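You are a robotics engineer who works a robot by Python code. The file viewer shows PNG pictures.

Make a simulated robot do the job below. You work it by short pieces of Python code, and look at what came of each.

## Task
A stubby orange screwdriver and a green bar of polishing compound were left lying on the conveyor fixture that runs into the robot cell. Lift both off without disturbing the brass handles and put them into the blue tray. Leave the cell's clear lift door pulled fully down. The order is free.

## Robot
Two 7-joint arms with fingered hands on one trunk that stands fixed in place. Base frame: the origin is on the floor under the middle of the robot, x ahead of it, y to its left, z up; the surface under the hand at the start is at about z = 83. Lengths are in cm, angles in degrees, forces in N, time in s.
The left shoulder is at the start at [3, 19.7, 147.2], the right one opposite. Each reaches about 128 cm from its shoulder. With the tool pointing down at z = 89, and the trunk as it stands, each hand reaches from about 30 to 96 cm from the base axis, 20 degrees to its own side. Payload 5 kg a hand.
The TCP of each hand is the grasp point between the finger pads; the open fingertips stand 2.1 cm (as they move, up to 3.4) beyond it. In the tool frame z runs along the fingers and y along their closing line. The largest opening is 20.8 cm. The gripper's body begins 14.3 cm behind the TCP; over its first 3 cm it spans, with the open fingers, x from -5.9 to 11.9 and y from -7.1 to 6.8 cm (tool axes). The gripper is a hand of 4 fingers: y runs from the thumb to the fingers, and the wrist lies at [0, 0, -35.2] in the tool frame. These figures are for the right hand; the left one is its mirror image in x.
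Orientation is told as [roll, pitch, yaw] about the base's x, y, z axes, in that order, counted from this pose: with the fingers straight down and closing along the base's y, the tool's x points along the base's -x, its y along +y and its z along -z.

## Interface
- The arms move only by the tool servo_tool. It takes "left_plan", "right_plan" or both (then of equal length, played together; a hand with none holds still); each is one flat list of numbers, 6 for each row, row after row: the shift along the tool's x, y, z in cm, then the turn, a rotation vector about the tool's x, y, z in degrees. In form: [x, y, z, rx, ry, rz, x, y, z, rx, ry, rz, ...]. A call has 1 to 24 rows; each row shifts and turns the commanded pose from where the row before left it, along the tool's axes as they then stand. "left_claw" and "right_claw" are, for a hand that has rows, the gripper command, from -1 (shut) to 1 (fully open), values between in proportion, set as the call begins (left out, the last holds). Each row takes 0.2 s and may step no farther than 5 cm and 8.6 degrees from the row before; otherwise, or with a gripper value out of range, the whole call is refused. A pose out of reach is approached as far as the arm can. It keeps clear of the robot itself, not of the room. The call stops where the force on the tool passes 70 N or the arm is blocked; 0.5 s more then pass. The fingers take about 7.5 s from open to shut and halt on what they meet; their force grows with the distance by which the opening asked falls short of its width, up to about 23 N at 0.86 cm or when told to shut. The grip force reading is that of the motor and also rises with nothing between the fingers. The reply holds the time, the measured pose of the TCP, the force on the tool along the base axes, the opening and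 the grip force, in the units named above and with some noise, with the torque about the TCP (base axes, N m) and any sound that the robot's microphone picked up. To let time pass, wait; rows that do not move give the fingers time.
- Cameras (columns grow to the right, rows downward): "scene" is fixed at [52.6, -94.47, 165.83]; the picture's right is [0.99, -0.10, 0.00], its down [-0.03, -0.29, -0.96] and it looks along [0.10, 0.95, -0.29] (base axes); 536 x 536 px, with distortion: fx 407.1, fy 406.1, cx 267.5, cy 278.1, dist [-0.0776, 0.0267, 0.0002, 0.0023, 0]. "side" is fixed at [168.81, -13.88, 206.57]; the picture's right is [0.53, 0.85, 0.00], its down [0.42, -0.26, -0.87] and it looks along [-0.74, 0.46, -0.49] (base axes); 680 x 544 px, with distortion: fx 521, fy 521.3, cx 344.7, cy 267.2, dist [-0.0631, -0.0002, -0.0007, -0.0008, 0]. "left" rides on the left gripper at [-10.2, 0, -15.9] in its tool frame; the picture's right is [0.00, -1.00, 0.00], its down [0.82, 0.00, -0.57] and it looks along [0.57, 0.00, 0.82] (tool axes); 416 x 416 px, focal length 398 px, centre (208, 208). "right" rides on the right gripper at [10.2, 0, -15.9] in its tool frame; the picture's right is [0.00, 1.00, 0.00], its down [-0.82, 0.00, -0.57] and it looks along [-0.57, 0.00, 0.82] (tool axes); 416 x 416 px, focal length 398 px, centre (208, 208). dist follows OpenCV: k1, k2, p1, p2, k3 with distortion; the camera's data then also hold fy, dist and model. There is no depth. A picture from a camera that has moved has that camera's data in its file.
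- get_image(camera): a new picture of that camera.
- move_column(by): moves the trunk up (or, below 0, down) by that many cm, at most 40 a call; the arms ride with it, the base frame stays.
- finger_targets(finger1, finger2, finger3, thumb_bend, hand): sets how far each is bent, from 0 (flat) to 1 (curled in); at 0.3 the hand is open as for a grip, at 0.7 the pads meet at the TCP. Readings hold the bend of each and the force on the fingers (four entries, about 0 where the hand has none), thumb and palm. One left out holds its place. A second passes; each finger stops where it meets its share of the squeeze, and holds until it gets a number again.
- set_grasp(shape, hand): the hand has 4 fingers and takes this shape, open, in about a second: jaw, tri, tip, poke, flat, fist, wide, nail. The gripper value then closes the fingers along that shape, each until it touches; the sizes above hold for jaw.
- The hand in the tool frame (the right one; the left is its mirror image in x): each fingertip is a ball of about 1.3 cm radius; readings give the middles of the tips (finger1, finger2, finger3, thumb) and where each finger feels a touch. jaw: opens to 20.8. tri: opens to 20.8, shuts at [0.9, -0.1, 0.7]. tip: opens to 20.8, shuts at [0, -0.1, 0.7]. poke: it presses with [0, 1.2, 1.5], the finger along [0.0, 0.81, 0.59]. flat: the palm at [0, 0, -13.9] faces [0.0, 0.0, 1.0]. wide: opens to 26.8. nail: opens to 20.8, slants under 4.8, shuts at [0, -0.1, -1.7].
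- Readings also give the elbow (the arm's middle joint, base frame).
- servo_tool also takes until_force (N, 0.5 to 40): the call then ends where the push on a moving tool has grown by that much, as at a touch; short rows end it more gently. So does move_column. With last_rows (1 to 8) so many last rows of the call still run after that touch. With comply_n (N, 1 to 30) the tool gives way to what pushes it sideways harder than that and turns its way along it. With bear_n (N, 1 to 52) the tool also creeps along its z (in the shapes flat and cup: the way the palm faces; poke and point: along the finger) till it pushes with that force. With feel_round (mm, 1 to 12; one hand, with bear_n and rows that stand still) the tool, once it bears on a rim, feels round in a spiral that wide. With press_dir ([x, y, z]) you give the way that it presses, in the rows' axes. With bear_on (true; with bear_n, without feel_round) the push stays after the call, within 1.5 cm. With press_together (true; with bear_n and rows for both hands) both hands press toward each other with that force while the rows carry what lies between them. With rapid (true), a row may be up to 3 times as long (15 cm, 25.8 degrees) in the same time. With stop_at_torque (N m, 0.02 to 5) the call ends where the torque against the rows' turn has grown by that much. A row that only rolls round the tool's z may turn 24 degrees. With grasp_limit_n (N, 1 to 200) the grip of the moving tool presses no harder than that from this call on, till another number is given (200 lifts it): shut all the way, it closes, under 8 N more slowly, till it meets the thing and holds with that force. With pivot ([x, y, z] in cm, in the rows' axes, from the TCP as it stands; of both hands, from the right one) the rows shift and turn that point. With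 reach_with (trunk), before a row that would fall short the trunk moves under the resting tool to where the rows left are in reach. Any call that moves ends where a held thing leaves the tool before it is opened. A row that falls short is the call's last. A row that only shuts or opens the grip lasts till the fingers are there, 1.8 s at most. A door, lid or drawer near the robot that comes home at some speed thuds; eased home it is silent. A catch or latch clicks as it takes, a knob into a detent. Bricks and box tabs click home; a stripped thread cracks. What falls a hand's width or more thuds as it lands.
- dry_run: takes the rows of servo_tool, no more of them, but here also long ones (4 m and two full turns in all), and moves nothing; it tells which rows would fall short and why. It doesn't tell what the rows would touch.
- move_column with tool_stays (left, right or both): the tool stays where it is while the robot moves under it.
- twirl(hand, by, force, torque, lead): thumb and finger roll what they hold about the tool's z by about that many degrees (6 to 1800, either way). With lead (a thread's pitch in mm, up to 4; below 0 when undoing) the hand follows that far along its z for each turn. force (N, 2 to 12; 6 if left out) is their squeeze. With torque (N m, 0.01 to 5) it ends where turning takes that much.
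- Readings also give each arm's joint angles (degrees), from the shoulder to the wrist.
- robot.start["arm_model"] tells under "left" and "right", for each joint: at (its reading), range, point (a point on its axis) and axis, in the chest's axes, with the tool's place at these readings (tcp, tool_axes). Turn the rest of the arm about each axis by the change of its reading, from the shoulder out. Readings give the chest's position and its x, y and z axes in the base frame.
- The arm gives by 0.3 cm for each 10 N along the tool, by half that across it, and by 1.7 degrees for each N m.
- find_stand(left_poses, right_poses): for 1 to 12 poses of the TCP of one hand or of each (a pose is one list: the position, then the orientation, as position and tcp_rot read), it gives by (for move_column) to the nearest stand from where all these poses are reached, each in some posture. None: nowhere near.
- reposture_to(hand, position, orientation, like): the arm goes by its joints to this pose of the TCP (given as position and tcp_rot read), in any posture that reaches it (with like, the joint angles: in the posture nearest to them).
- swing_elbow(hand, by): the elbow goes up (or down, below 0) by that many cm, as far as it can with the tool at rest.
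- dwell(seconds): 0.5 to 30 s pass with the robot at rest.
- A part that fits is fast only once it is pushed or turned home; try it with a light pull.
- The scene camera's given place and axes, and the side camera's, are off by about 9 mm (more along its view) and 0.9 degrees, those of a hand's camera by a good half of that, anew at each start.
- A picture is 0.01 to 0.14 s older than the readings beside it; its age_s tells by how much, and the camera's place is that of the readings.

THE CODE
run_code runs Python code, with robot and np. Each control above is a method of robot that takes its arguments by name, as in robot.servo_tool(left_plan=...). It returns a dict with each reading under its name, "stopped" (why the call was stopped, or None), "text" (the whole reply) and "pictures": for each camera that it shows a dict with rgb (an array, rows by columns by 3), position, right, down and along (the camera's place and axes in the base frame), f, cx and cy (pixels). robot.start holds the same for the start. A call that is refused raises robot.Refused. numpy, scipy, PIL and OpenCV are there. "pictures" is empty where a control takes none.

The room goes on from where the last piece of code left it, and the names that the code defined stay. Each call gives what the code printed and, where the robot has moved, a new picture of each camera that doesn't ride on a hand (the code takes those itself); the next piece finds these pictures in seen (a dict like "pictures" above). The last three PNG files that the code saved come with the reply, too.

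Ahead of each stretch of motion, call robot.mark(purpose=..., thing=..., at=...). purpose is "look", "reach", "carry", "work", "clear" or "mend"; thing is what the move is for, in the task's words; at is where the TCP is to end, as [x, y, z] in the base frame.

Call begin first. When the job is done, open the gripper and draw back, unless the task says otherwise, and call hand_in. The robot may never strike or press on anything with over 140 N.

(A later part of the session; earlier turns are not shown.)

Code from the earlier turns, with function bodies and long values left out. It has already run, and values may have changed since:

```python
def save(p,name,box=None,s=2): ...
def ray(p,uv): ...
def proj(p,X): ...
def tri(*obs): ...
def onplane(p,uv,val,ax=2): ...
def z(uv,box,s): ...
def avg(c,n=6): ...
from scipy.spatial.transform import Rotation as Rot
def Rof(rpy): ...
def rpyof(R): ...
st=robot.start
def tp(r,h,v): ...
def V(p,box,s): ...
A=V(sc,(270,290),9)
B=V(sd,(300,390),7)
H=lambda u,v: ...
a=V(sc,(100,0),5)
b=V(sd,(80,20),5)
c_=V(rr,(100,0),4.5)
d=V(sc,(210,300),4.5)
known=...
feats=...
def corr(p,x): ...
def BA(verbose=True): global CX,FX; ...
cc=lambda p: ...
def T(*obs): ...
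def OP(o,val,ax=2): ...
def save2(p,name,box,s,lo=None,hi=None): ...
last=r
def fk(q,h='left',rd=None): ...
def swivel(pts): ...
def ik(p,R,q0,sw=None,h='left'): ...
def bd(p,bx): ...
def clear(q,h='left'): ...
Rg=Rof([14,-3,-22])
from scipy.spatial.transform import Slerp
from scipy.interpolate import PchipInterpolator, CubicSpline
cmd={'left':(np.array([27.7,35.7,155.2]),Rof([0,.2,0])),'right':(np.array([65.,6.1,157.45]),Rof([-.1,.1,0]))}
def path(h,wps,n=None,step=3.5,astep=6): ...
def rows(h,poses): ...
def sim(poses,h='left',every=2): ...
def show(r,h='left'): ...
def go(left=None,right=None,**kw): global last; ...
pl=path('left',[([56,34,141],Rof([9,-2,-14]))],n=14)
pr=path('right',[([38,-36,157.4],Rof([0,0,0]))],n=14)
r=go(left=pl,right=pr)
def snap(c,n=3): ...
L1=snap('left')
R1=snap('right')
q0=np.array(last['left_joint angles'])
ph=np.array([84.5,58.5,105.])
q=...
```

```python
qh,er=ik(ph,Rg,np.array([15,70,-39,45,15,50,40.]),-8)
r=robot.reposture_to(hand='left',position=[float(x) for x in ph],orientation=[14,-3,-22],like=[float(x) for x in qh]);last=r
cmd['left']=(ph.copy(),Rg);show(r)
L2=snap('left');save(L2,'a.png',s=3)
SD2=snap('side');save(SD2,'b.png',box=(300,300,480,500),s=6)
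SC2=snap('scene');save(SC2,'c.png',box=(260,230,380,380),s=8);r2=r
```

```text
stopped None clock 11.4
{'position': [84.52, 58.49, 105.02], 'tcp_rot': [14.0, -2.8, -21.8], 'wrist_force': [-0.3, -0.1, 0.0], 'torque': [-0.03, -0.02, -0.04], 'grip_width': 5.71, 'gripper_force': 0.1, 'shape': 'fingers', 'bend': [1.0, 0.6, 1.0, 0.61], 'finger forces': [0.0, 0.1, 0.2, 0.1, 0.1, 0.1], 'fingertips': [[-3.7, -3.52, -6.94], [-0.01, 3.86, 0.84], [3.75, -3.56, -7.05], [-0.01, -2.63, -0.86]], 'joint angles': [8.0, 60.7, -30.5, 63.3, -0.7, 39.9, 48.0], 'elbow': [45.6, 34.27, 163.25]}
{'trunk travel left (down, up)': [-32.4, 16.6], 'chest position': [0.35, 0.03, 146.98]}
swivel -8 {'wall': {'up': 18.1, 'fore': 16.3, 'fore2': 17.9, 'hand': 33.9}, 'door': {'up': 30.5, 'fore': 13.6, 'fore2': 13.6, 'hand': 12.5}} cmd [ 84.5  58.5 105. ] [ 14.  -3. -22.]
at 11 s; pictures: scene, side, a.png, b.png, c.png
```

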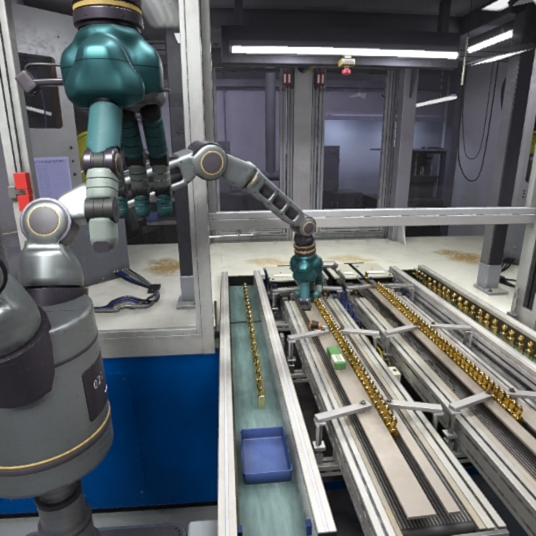

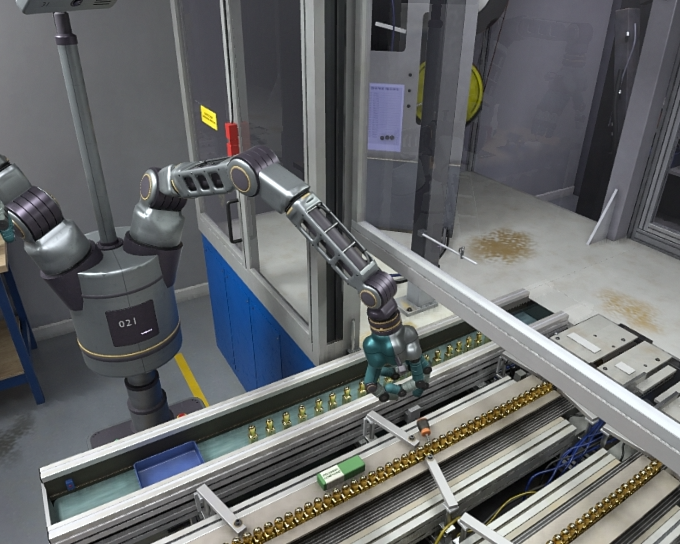

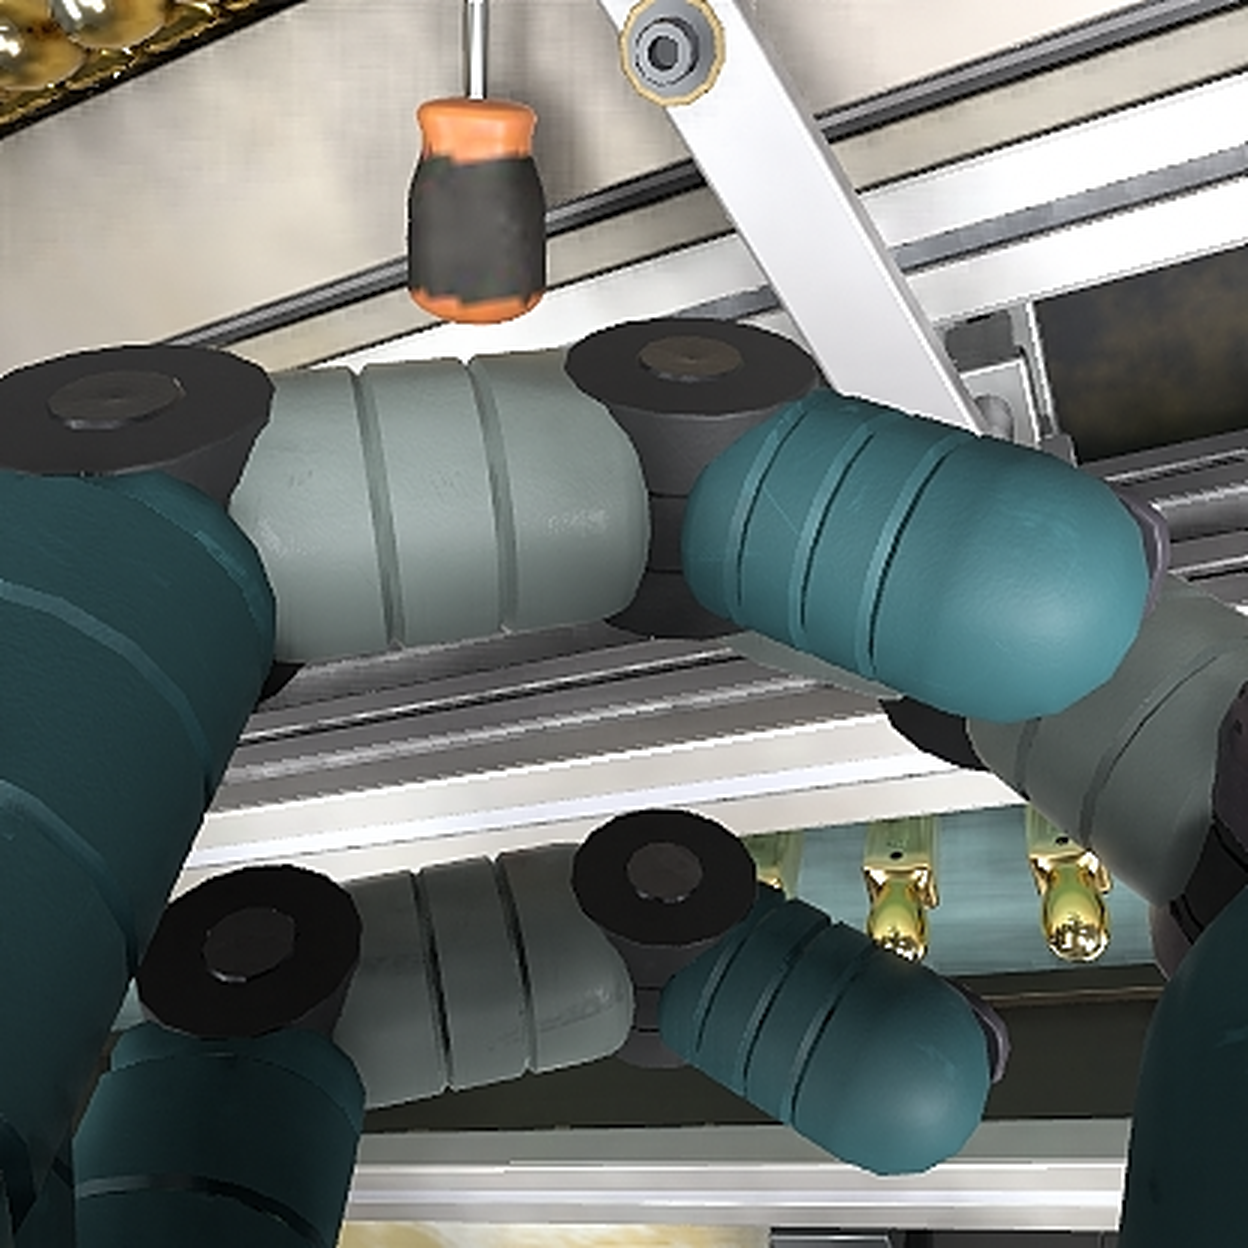

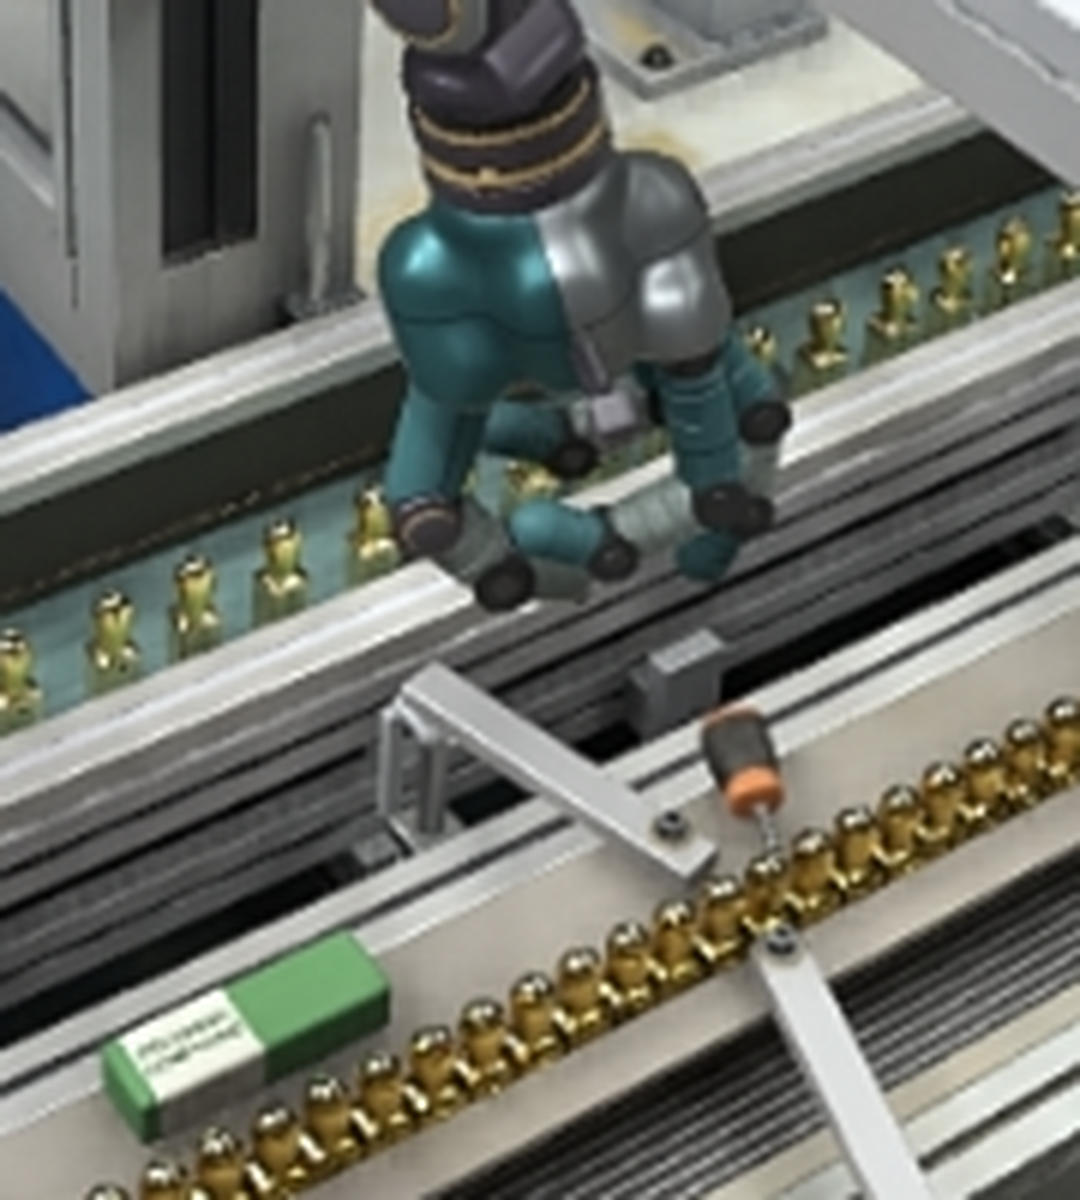

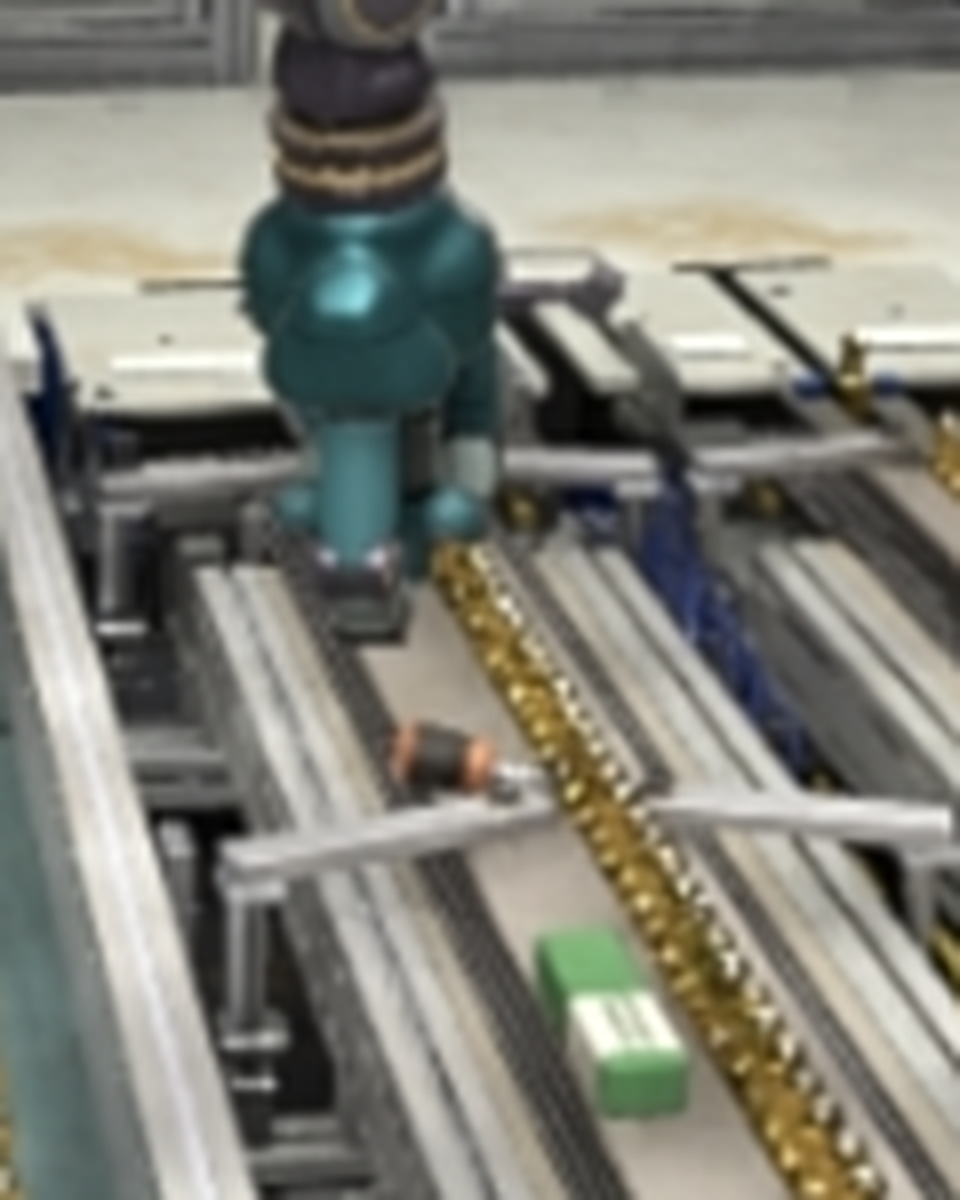

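```python
l2=V(L2,(0,0),3); s2=V(SD2,(300,300),6); k2=V(SC2,(260,230),8); r1=lambda u,v:(R1,z((u-832,v),(0,0),2))
feats['bolt2']=[A(480,348),B(783,330),l2(664,52)]
feats['bolt1'].append(r1(1558,463));feats['bolt1b'].append(r1(1543,512))
known+=[(tp(r2,'left',[-10.2,0,-15.9]),s2(608,418),1.5),(tp(r2,'left',[-10.2,0,-15.9]),k2(598,287),1.2),
 (tp(r2,'left',[-3.7,-3.53,-7]),s2(540,526),.8),(tp(r2,'left',[-3.7,-3.53,-7]),k2(453,515),.7),(tp(r2,'left',[0,3.86,.84]),s2(702,556),.8),
 (tp(r2,'left',[-3.7,-3.53,-7]),l2(1003,580),4),(tp(r2,'left',[3.7,-3.53,-7]),l2(888,1058),4)]
BA()
print('front',T(A(462,322),B(885,305),l2(477,112)),'butt',T(A(355,305),B(850,210),l2(477,305)))
for uv in [(477,0),(477,100),(477,160),(477,240),(477,323),(407,250),(547,250)]: print(uv,OP(l2(*uv),93.3))
for uv in [(600,0),(790,320),(743,0),(985,430)]: print('bracket',uv,OP(l2(*uv),93.2))
for uv in [(180,345),(690,160),(1180,0),(0,140),(300,0)]: print('strip',uv,OP(l2(*uv),91.8))
```

```text
{'scene': array([-0.06, -0.09, -0.3 , -0.71, -0.16,  0.28]), 'side': array([ 0.13, -0.22, -0.87,  0.35,  0.03, -0.92]), 'right': array([ 0.11, -0.05, -0.98,  0.04,  0.81, -0.25]), 'left': array([ 0.07,  0.53,  0.01, -0.13,  0.09,  0.03])} [4.20501177 0.04309669] 24.506494667294888
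[-0.1 -0.2 -0.4 -1.3 -0.3  0.5  0.3 -0.4 -1.1  0.6  0.1 -1.7  0.4 -0.2
 -2.2  0.1  2.7 -0.8  0.3  1.9  0.  -0.4  0.3  0.1 -0.2 -0.3 -0.3 -0.3
 -0.8 -0.5  1.2  0.4  0.8  0.4  0.4 -0.3 -0.4 -0.1  0.5 -1.1  0.1  0.2
  0.8  3.  -1.2  4.1 -0.5  0.4 -0.4  0.  -0.5 -0.3 -0.4 -0.   0.4  0.4
 -0.2 -0.4  0.1 -0.2  0.3 -0.3 -0.2  0.2 -0.   0.2 -0.3  0.3 -0.1  0.
  0.9  0.1  0.3  0.2 -0.7  0.6  1.7 -0.9 -0.4 -0.2 -0.4  0.4  0.2  0.1
  0.1  0.4  0.2 -0.5 -0.1  0.1 -0.1 -0.3  0.3  0.2  0.1  0.   0.   0.1
  0.  -0.1  0.7 -0.5  0.3 -0.2 -0.3 -0.6 -0.9 -1.1 -0.1  0.7 -0.1  0.1
 -0.   0.1 -0.1  0.1 -0.   0.1 -0.4  0.4 -0.   0.6  0.9  0.5 -0.3 -0.3
  0.3 -0.1  0.3  0.2  0.8 -0.7 -0.7 -0.2 -0.3 -0.4 -0.1  0.5 -0.1 -0.1
 -0.   0.1 -0.1  0.  -0.   0.1  0.3 -0.   0.  -0.2  0.1  0.2  0.  -0.2
  0.2  0.2  0.1 -0.4  0.3 -0.3 -1.1  0.6 -0.1  0. ]
bolt1 [90.57  5.62 93.47]
bolt1b [98.6   5.51 93.67]
br1a [75.22  2.36 92.66]
br1b [7.579e+01 9.000e-02 9.270e+01]
bolt2 [90.55 58.2  93.57]
br2 [75.18 54.96 92.57]
br2b [113.6   55.13  92.54]
br3 [116.36  55.27  92.51]
box [116.5   41.93  81.25]
bolt3 [131.23   5.59  93.8 ]
bolt3b [139.23   5.56  93.6 ]
lab1 [88.22 34.68 94.04]
lab2 [91.92 34.74 94.12]
tray1 [53.88  5.6  86.48]
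tray2 [ 53.82 -12.02  86.89]
tray3 [66.47  5.53 86.58]
tray4 [ 66.38 -12.1   86.77]
pin [ 45.88  66.11 104.72]
sens [ 52.33 -28.86  88.3 ]
front (array([90.86, 63.24, 92.52]), [0.02, 0.06, 0.07]) butt (array([86.27, 65.13, 92.8 ]), [0.23, 0.15, 0.35])
(477, 0) [92.93 61.9  93.3 ]
(477, 100) [91.06 62.76 93.3 ]
(477, 160) [89.87 63.32 93.3 ]
(477, 240) [88.17 64.1  93.3 ]
(477, 323) [86.28 64.98 93.3 ]
(407, 250) [88.5  65.98 93.3 ]
(547, 250) [87.41 62.48 93.3 ]
bracket (600, 0) [91.98 59.28 93.2 ]
bracket (790, 320) [84.06 57.35 93.2 ]
bracket (743, 0) [90.91 56.34 93.2 ]
bracket (985, 430) [80.16 53.62 93.2 ]
strip (180, 345) [88.02 74.77 91.8 ]
strip (690, 160) [88.09 58.82 91.8 ]
strip (1180, 0) [87.82 48.04 91.8 ]
strip (0, 140) [94.6  76.87 91.8 ]
strip (300, 0) [94.55 66.71 91.8 ]
at 11 s; pictures: none, as the robot has not moved
```

```python
known=known[:9]+known[11:]
bx=np.array([-10.2,0,-15.9])-1.4*np.array([.57,0,.82])
known+=[(tp(r2,'left',bx),s2(608,416),1.5),(tp(r2,'left',bx),k2(598,287),1.5),(tp(st,'left',bx),a(397,627),1.5),(tp(st,'left',bx),b(829,527),1.5),(tp(st,'right',bx*[-1,1,1]),a(665,540),1.5)]
BA()
print('front',T(A(462,322),B(885,305),l2(477,112)),'butt',T(A(355,305),B(850,210),l2(477,305)),'mid',T(A(400,311),B(862,243),l2(477,235)))
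for uv in [(477,0),(477,100),(477,160),(477,240),(477,323),(407,250),(547,250)]: print(uv,OP(l2(*uv),93.1))
print('strip end',T(d(888,975),H(880,240)),T(d(1017,962),H(896,294)))
# strip edge height from two views
def edge(o1,o2):
    (p1,u1),(p2,u2)=o1,o2;a1,v1=ray(cc(p1),u1);b1,v2=ray(cc(p2),u2)
    t=np.linalg.solve(np.array([v1[[0,2]],-v2[[0,2]]]).T,(b1-a1)[[0,2]]);return (a1+v1*t[0]).round(2),(b1+v2*t[1]).round(2)
print(edge(l2(690,160),B(640,390)),edge(l2(690,160),c_(1400,542)),edge(l2(690,160),A(435,420)),edge(B(640,390),c_(1400,542)))
```

```text
{'scene': array([-0.15, -0.05, -0.22, -0.7 , -0.11,  0.27]), 'side': array([ 0.14, -0.26, -0.82,  0.32,  0.03, -0.89]), 'right': array([ 0.12, -0.05, -0.96,  0.04,  0.8 , -0.23]), 'left': array([ 0.07,  0.53, -0.01, -0.11,  0.09,  0.04])} [4.12445542 0.00797647] 25.991595086263125
[-0.3 -0.1 -0.3 -1.3 -0.2  0.5  0.3 -0.5 -1.   0.6  0.1 -1.6  0.4 -0.2
 -2.2  0.1  2.6 -0.8  0.2  1.9 -0.  -0.4  0.3  0.1 -0.2 -0.4 -0.2 -0.4
 -0.7 -0.6  1.   0.3  0.7  0.3  0.3 -0.4 -0.6 -0.1  0.3 -1.  -0.   0.1
 -0.6  0.3 -0.5 -0.  -0.5 -0.5 -0.5  0.   0.4  0.4  0.8  2.2  0.3  1.5
  0.5  2.1  0.9  2.2 -0.9  2.1 -0.3 -0.6  0.1 -0.3  0.2 -0.5 -0.2  0.1
  0.   0.2 -0.4  0.3 -0.1  0.   1.   0.   0.3  0.2 -0.8  0.6  1.8 -1.
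 -0.4 -0.2 -0.4  0.4  0.2  0.1  0.1  0.4  0.2 -0.4 -0.1  0.1 -0.1 -0.3
  0.4  0.2  0.1  0.   0.   0.1  0.  -0.1  0.6 -0.5  0.3 -0.2 -0.3 -0.6
 -0.9 -1.1 -0.1  0.7 -0.1  0.1 -0.   0.1 -0.1  0.1 -0.   0.1 -0.4  0.4
 -0.   0.6  0.9  0.5 -0.3 -0.3  0.3 -0.1  0.3  0.2  0.8 -0.7 -0.7 -0.2
 -0.3 -0.4 -0.1  0.5 -0.1 -0.1 -0.   0.1 -0.1  0.  -0.   0.1  0.3 -0.
  0.  -0.2  0.1  0.2  0.  -0.2  0.2  0.2  0.1 -0.4  0.3 -0.3 -1.2  0.6
  0.1  0. ]
bolt1 [90.57  5.62 93.49]
bolt1b [98.6   5.5  93.68]
br1a [75.22  2.37 92.66]
br1b [75.79  0.1  92.71]
bolt2 [90.57 58.19 93.56]
br2 [75.22 54.94 92.58]
br2b [113.63  55.11  92.55]
br3 [116.38  55.23  92.52]
box [116.52  41.91  81.26]
bolt3 [131.21   5.57  93.82]
bolt3b [139.21   5.53  93.61]
lab1 [88.24 34.67 94.05]
lab2 [91.93 34.73 94.13]
tray1 [53.89  5.61 86.49]
tray2 [ 53.82 -12.    86.9 ]
tray3 [66.48  5.54 86.58]
tray4 [ 66.37 -12.08  86.78]
pin [ 45.94  66.1  104.71]
sens [ 52.32 -28.84  88.32]
front (array([90.89, 63.23, 92.53]), [0.04, 0.06, 0.07]) butt (array([86.3 , 65.12, 92.81]), [0.22, 0.14, 0.34]) mid (array([88.13, 64.26, 92.89]), [0.1, 0.16, 0.13])
(477, 0) [92.96 61.97 93.1 ]
(477, 100) [91.08 62.84 93.1 ]
(477, 160) [89.88 63.4  93.1 ]
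(477, 240) [88.17 64.19 93.1 ]
(477, 323) [86.26 65.07 93.1 ]
(407, 250) [88.5  66.08 93.1 ]
(547, 250) [87.4  62.56 93.1 ]
strip end (array([ 88.11, -33.02,  91.23]), [0.04, 0.04]) (array([ 94.68, -32.95,  91.04]), [0.05, 0.05])
(array([87.98, 59.12, 90.57]), array([87.98, 53.05, 90.57])) (array([88.02, 59.02, 90.98]), array([88.02, 52.22, 90.98])) (array([88.03, 58.99, 91.08]), array([88.03, 55.79, 91.08])) (array([88.11, 52.94, 90.76]), array([88.11, 52.34, 90.76]))
at 11 s; pictures: none, as the robot has not moved
```

```python
r=robot.finger_targets(thumb_bend=0.59,hand='left');last=r;show(r)
q=snap('side');save(q,'b.png',box=(340,320,460,450),s=8)
```

```text
stopped None clock 12.3
{'position': [84.52, 58.5, 105.01], 'tcp_rot': [14.0, -2.8, -21.8], 'wrist_force': [0.6, 0.3, -0.3], 'mean force': [0.09, 0.28, 0.1], 'torque': [0.01, 0.02, -0.01], 'grip_width': 5.78, 'gripper_force': 0.0, 'shape': 'fingers', 'bend': [1.0, 0.6, 1.0, 0.6], 'finger forces': [0.0, 0.1, 0.1, 0.1, 0.0, 0.1], 'fingertips': [[-3.7, -3.52, -6.94], [-0.01, 3.86, 0.84], [3.75, -3.56, -7.05], [-0.03, -2.79, -0.75]], 'joint angles': [8.0, 60.7, -30.5, 63.2, -0.7, 39.9, 48.0], 'elbow': [45.6, 34.27, 163.25]}
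{'trunk travel left (down, up)': [-32.4, 16.6], 'chest position': [0.35, 0.03, 146.98]}
swivel -8 {'wall': {'up': 18.1, 'fore': 16.3, 'fore2': 17.9, 'hand': 34.0}, 'door': {'up': 30.5, 'fore': 13.6, 'fore2': 13.6, 'hand': 12.5}} cmd [ 84.5  58.5 105. ] [ 14.  -3. -22.]
at 12 s; pictures: scene, side, b.png
```

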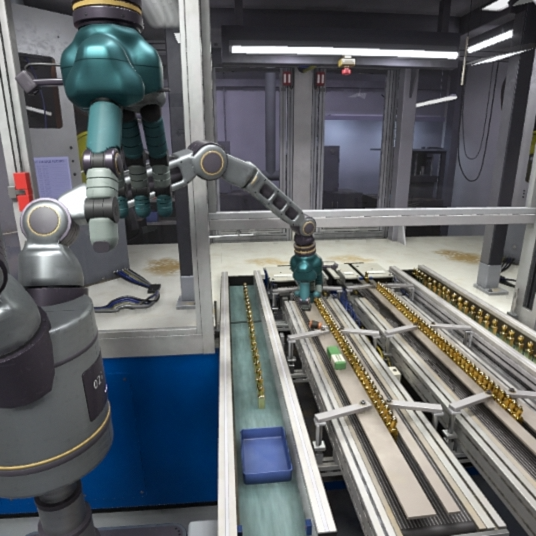

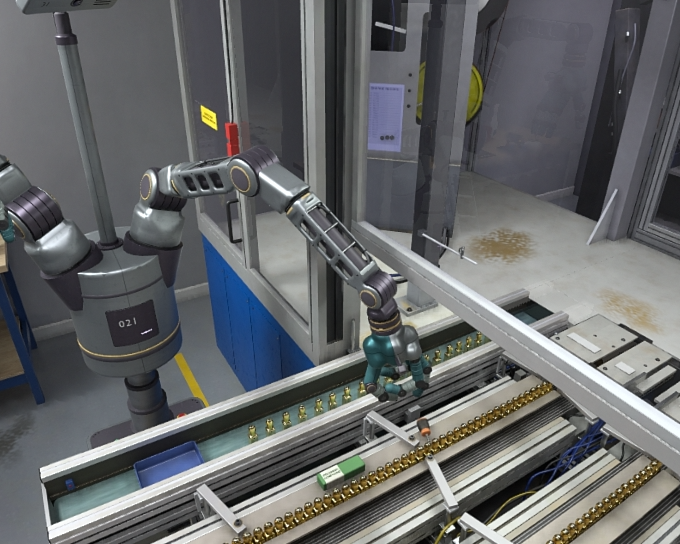

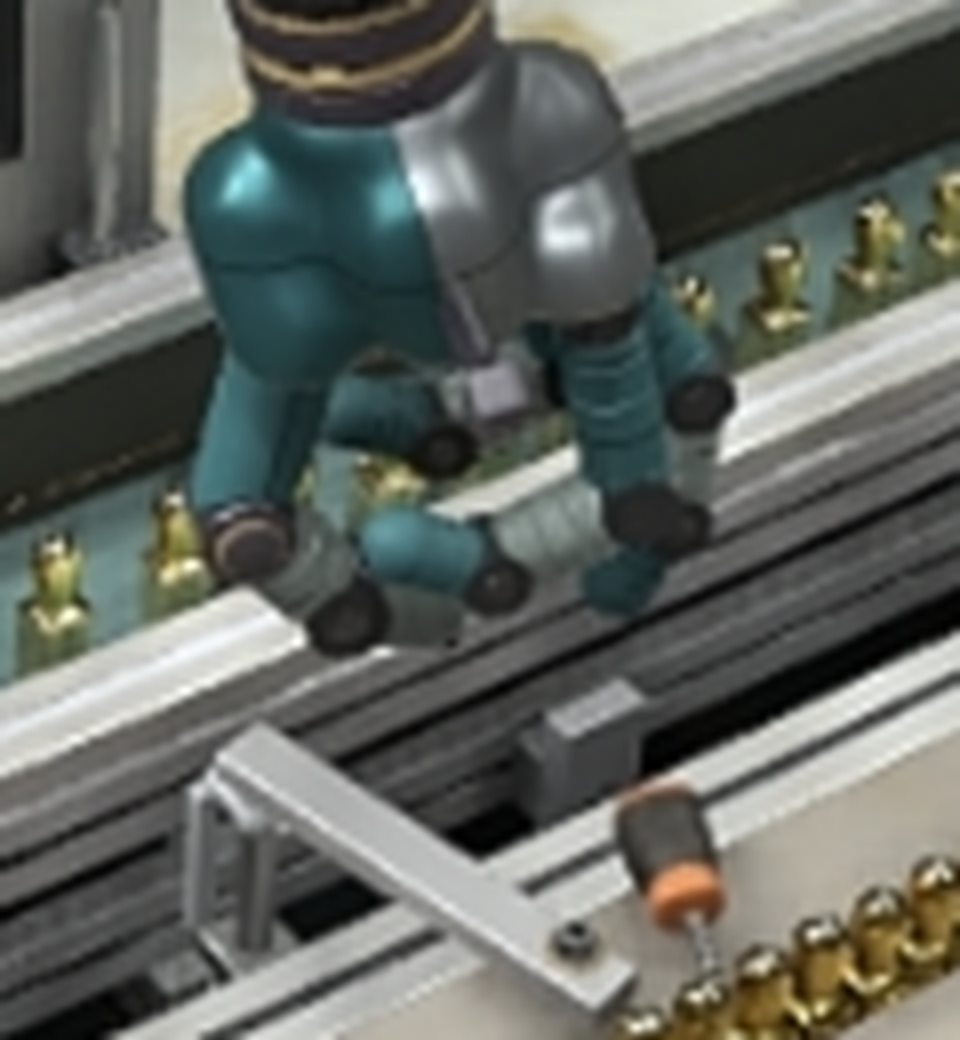

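```python
r=robot.finger_targets(finger1=0.88,finger3=0.88,thumb_bend=0.59,hand='left');last=r;show(r)
q=snap('side');save(q,'b.png',box=(340,320,460,450),s=8)
save(R1,'a.png',box=(290,60,400,170),s=10)
```

```text
stopped None clock 13.6
{'position': [84.52, 58.5, 105.01], 'tcp_rot': [14.0, -2.8, -21.8], 'wrist_force': [-0.2, 0.0, -0.9], 'mean force': [-0.01, 0.2, 0.12], 'torque': [-0.01, 0.01, 0.04], 'grip_width': 4.09, 'gripper_force': 0.1, 'shape': 'fingers', 'bend': [0.92, 0.6, 0.92, 0.6], 'finger forces': [0.0, 0.1, 0.0, 0.1, 0.0, 0.0], 'fingertips': [[-3.71, -2.91, -5.04], [-0.01, 3.86, 0.84], [3.72, -2.87, -5.05], [-0.03, -2.79, -0.75]], 'joint angles': [8.0, 60.7, -30.5, 63.2, -0.7, 39.9, 48.0], 'elbow': [45.6, 34.27, 163.25]}
{'trunk travel left (down, up)': [-32.4, 16.6], 'chest position': [0.35, 0.03, 146.98]}
swivel -8 {'wall': {'up': 18.1, 'fore': 16.3, 'fore2': 17.9, 'hand': 34.0}, 'door': {'up': 30.5, 'fore': 13.6, 'fore2': 13.6, 'hand': 12.5}} cmd [ 84.5  58.5 105. ] [ 14.  -3. -22.]
at 14 s; pictures: scene, side, b.png, a.png
```

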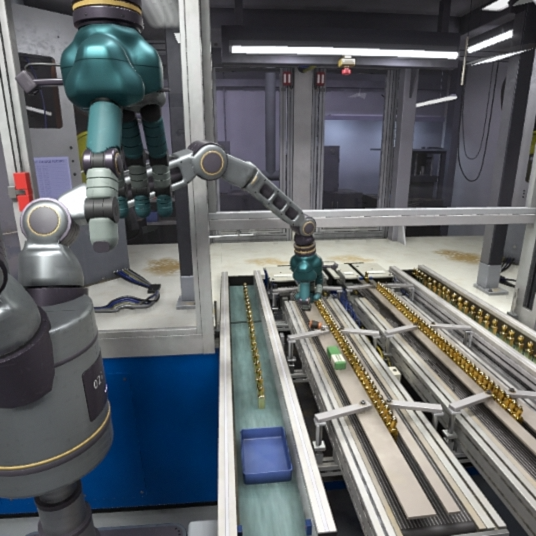

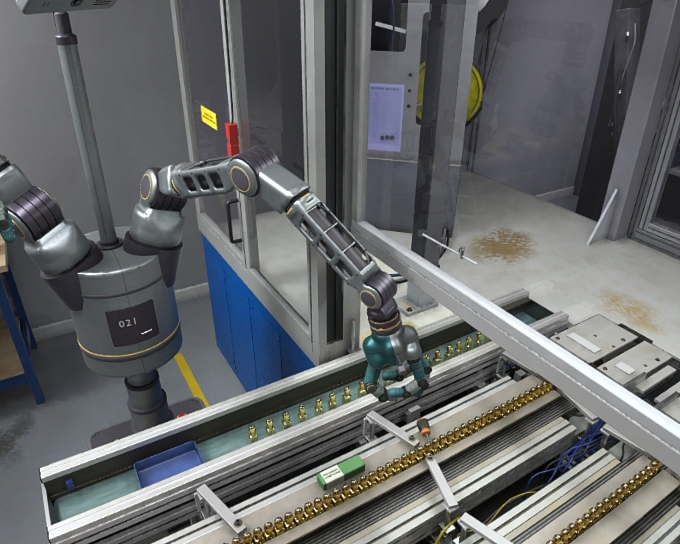

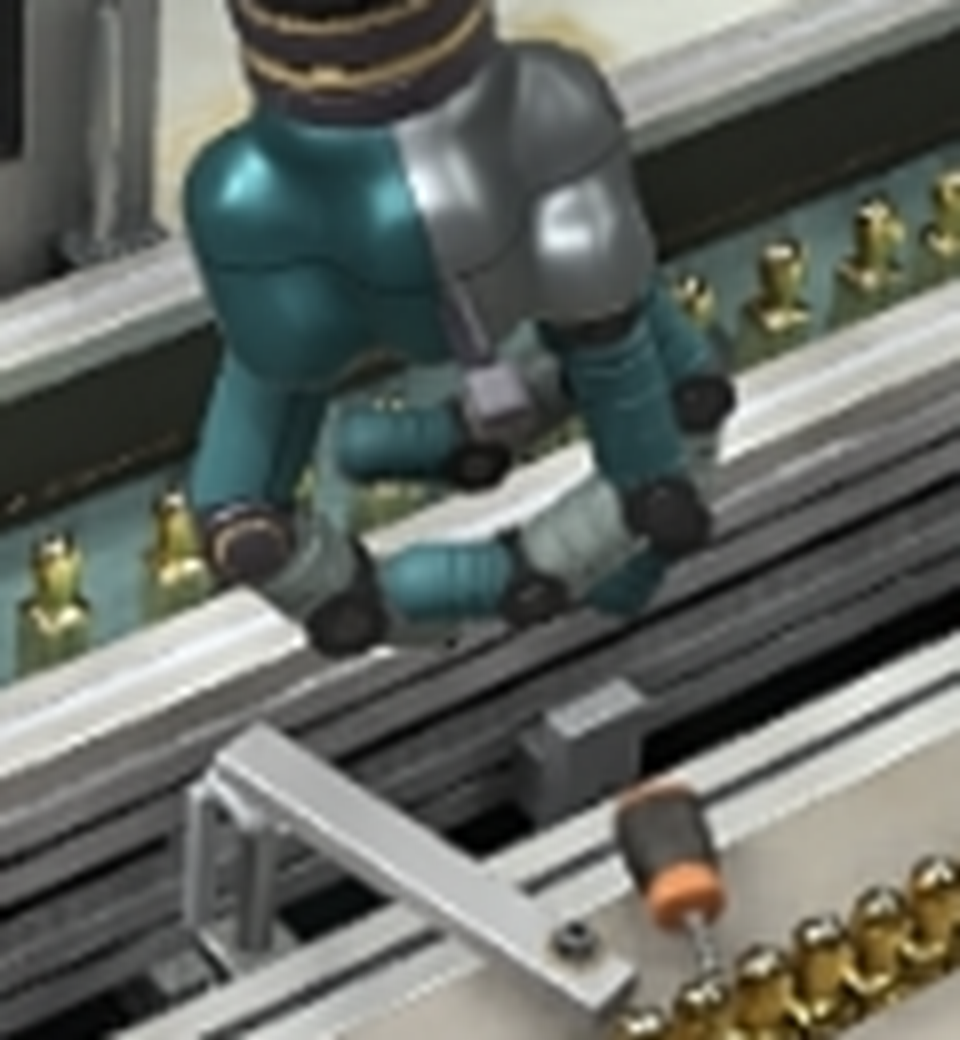

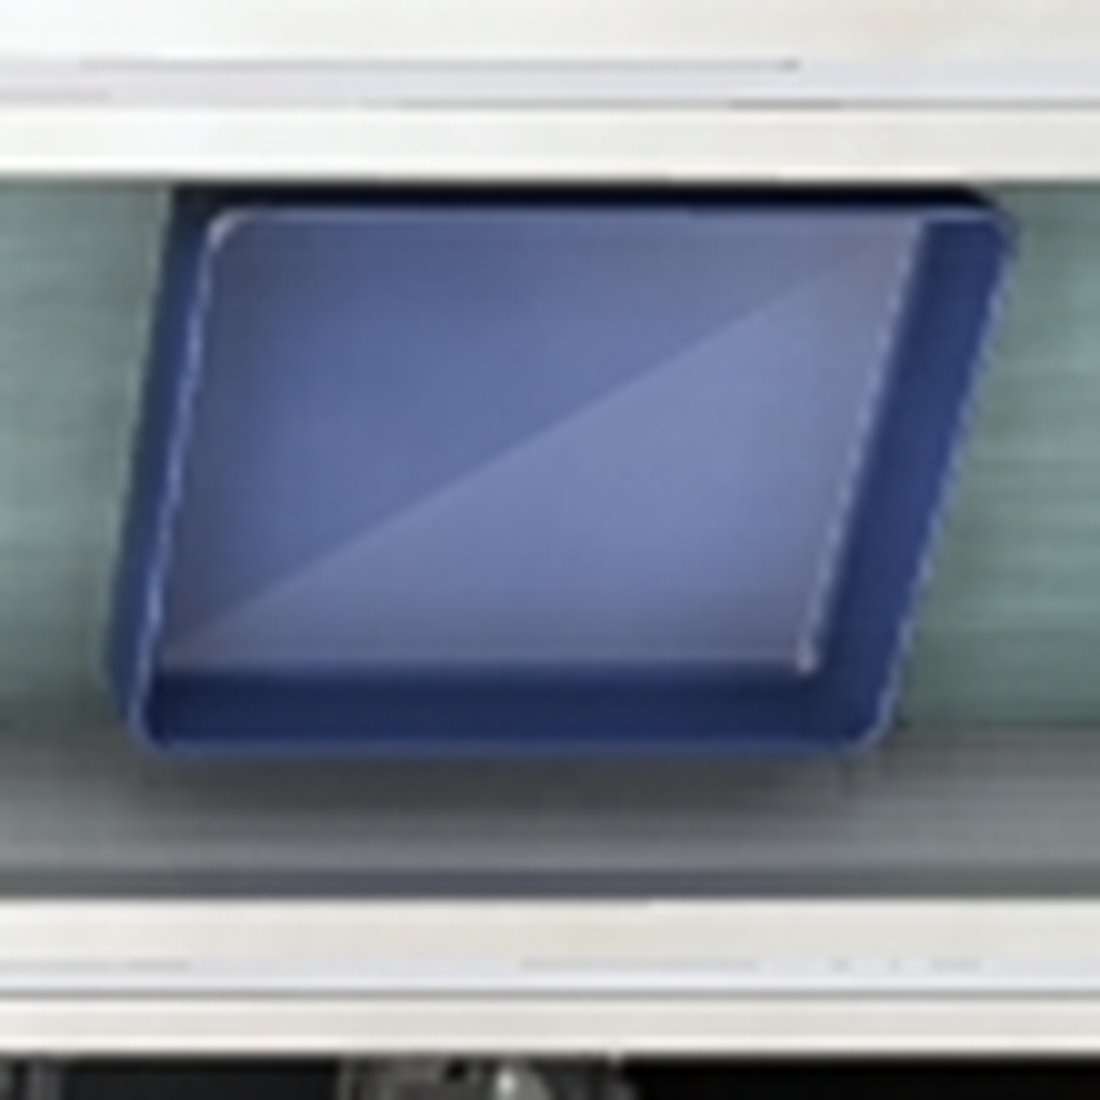

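```python
robot.mark(purpose='mend',thing='stubby orange screwdriver',at=[84.5,58.5,105])
r=robot.set_grasp(shape='tip',hand='left');last=r;show(r)
L3=snap('left');save(L3,'a.png',s=3);r3=r
q=snap('side');save(q,'b.png',box=(320,320,480,450),s=7)
t_=V(R1,(290,60),10)
for uv in [(600,212),(500,750),(180,480),(950,480)]: print(OP(t_(*uv),86.7))
print(T(t_(808,668),d(320,614)))
```

```text
stopped None clock 14.5
{'position': [84.53, 58.5, 105.04], 'tcp_rot': [14.3, -2.9, -21.9], 'wrist_force': [-0.1, 0.2, 0.7], 'torque': [0.09, 0.02, 0.03], 'grip_width': 19.34, 'gripper_force': 0.1, 'shape': 'tip', 'bend': [0.08, 0.31, 0.08, 0.33], 'finger forces': [0.0, 0.0, 0.0, 0.1, 0.0, 0.1], 'fingertips': [[-3.68, 15.17, -1.06], [-0.04, 11.49, 0.94], [3.66, 15.17, -1.0], [-0.04, -11.31, 0.87]], 'joint angles': [7.9, 60.6, -30.7, 63.4, -0.8, 39.6, 48.1], 'elbow': [45.7, 34.36, 163.56]}
{'trunk travel left (down, up)': [-32.4, 16.6], 'chest position': [0.35, 0.03, 146.98]}
swivel -8 {'wall': {'up': 18.1, 'fore': 16.3, 'fore2': 17.9, 'hand': 33.9}, 'door': {'up': 30.5, 'fore': 13.6, 'fore2': 13.6, 'hand': 12.4}} cmd [ 84.5  58.5 105. ] [ 14.  -3. -22.]
[53.94 -3.57 86.7 ]
[66.69 -3.27 86.7 ]
[ 60.04 -11.91  86.7 ]
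[60.03  5.77 86.7 ]
(array([65.87,  4.95, 83.72]), [0.04, 0.04])
at 15 s; pictures: scene, side, a.png, b.png
```

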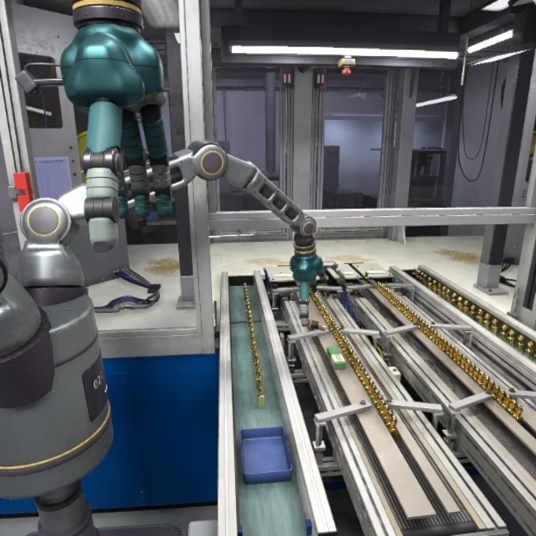

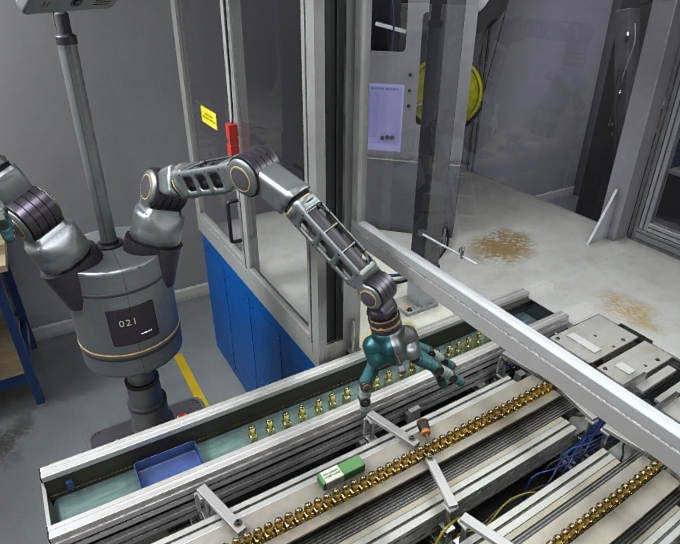

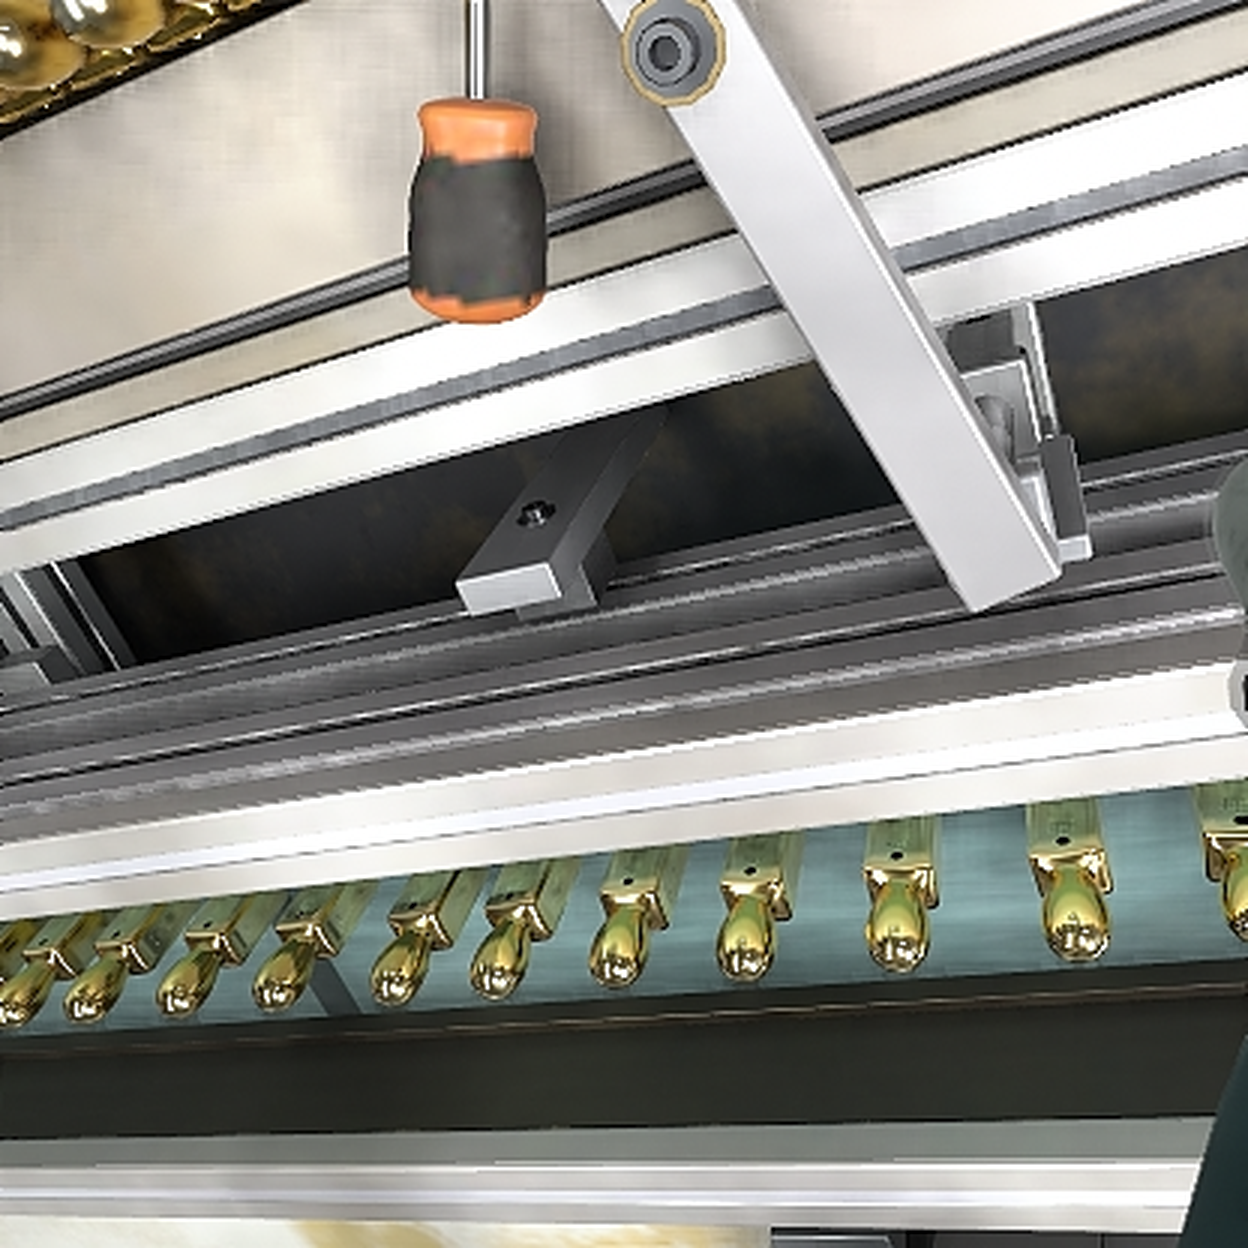

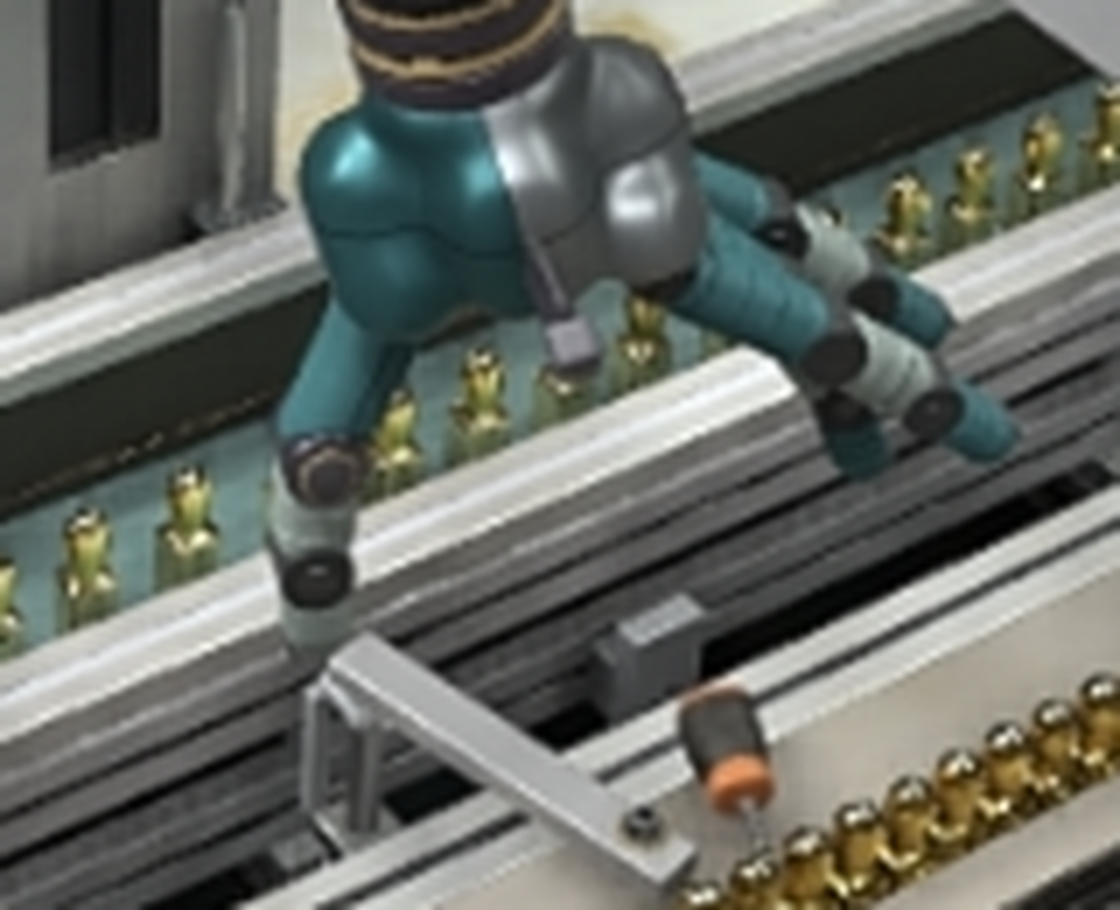

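```python
Rg=Rof([13,-5,-23]); sdc=np.array([88.25,64.2,92.9])
pg=sdc-Rg@np.array([0,-0.1,1.5])
pre=pg-Rg[:,2]*4.5
print(pg,pre);sim(path('left',[(pre,Rg),(pg+Rg[:,2]*.7,Rg)]),every=1)
robot.mark(purpose='reach',thing='stubby orange screwdriver',at=[float(x) for x in pg])
r=go(left=path('left',[(pre+np.array([-.8,-1.5,3.5]),Rg),(pre,Rg)],n=24),left_claw=-0.5);show(r)
L4=snap('left');save(L4,'a.png',s=3);r4=r
q=snap('side');save(q,'b.png',box=(340,340,500,470),s=7)
```

```text
[88.03716729 64.02962696 94.37840294] [87.28986829 63.24713596 98.74638326]
[ 86.  61. 103.] [ 13.  65. -28.  55.   0.  42.  45.] err 0.0 el [ 46.  36. 159.] wr [ 81.  54. 137.] sw -7 wall 14.4 door 9.9
[ 87.  63. 100.] [ 16.  69. -27.  48.   1.  43.  43.] err 0.0 el [ 47.  38. 155.] wr [ 81.  56. 134.] sw -7 wall 13.0 door 8.3
[88. 64. 97.] [ 19.  73. -26.  42.   2.  45.  43.] err 0.0 el [ 47.  39. 151.] wr [ 82.  58. 131.] sw -7 wall 12.3 door 8.1
[88. 64. 94.] [ 21.  78. -25.  36.   2.  46.  43.] err 0.0 el [ 47.  39. 147.] wr [ 82.  58. 128.] sw -7 wall 12.0 door 9.8
stopped None clock 20.1
{'position': [87.29, 63.36, 98.68], 'tcp_rot': [13.3, -4.8, -22.9], 'wrist_force': [0.1, -0.1, -0.3], 'torque': [-0.01, -0.01, -0.01], 'grip_width': 5.26, 'gripper_force': 0.2, 'shape': 'tip', 'bend': [0.0, 0.6, 0.0, 0.6], 'finger forces': [0.1, 0.0, 0.1, 0.0, 0.1, 0.0], 'fingertips': [[-3.67, 16.38, -2.05], [0.05, 3.81, 0.78], [3.66, 16.44, -1.92], [0.05, -4.19, 0.62]], 'joint angles': [17.1, 69.4, -26.3, 47.8, 1.4, 43.0, 43.0], 'elbow': [46.62, 38.55, 154.45]}
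{"left joints allow a turn about the tool's z of": [240.0, -150.0], 'trunk travel left (down, up)': [-32.4, 16.6], 'chest position': [0.36, 0.07, 146.98]}
swivel -7 {'wall': {'up': 13.7, 'fore': 12.6, 'fore2': 15.7, 'hand': 35.7}, 'door': {'up': 26.1, 'fore': 8.0, 'fore2': 8.0, 'hand': 8.0}} cmd [87.29 63.25 98.75] [ 13.  -5. -23.]
at 20 s; pictures: scene, side, a.png, b.png
```

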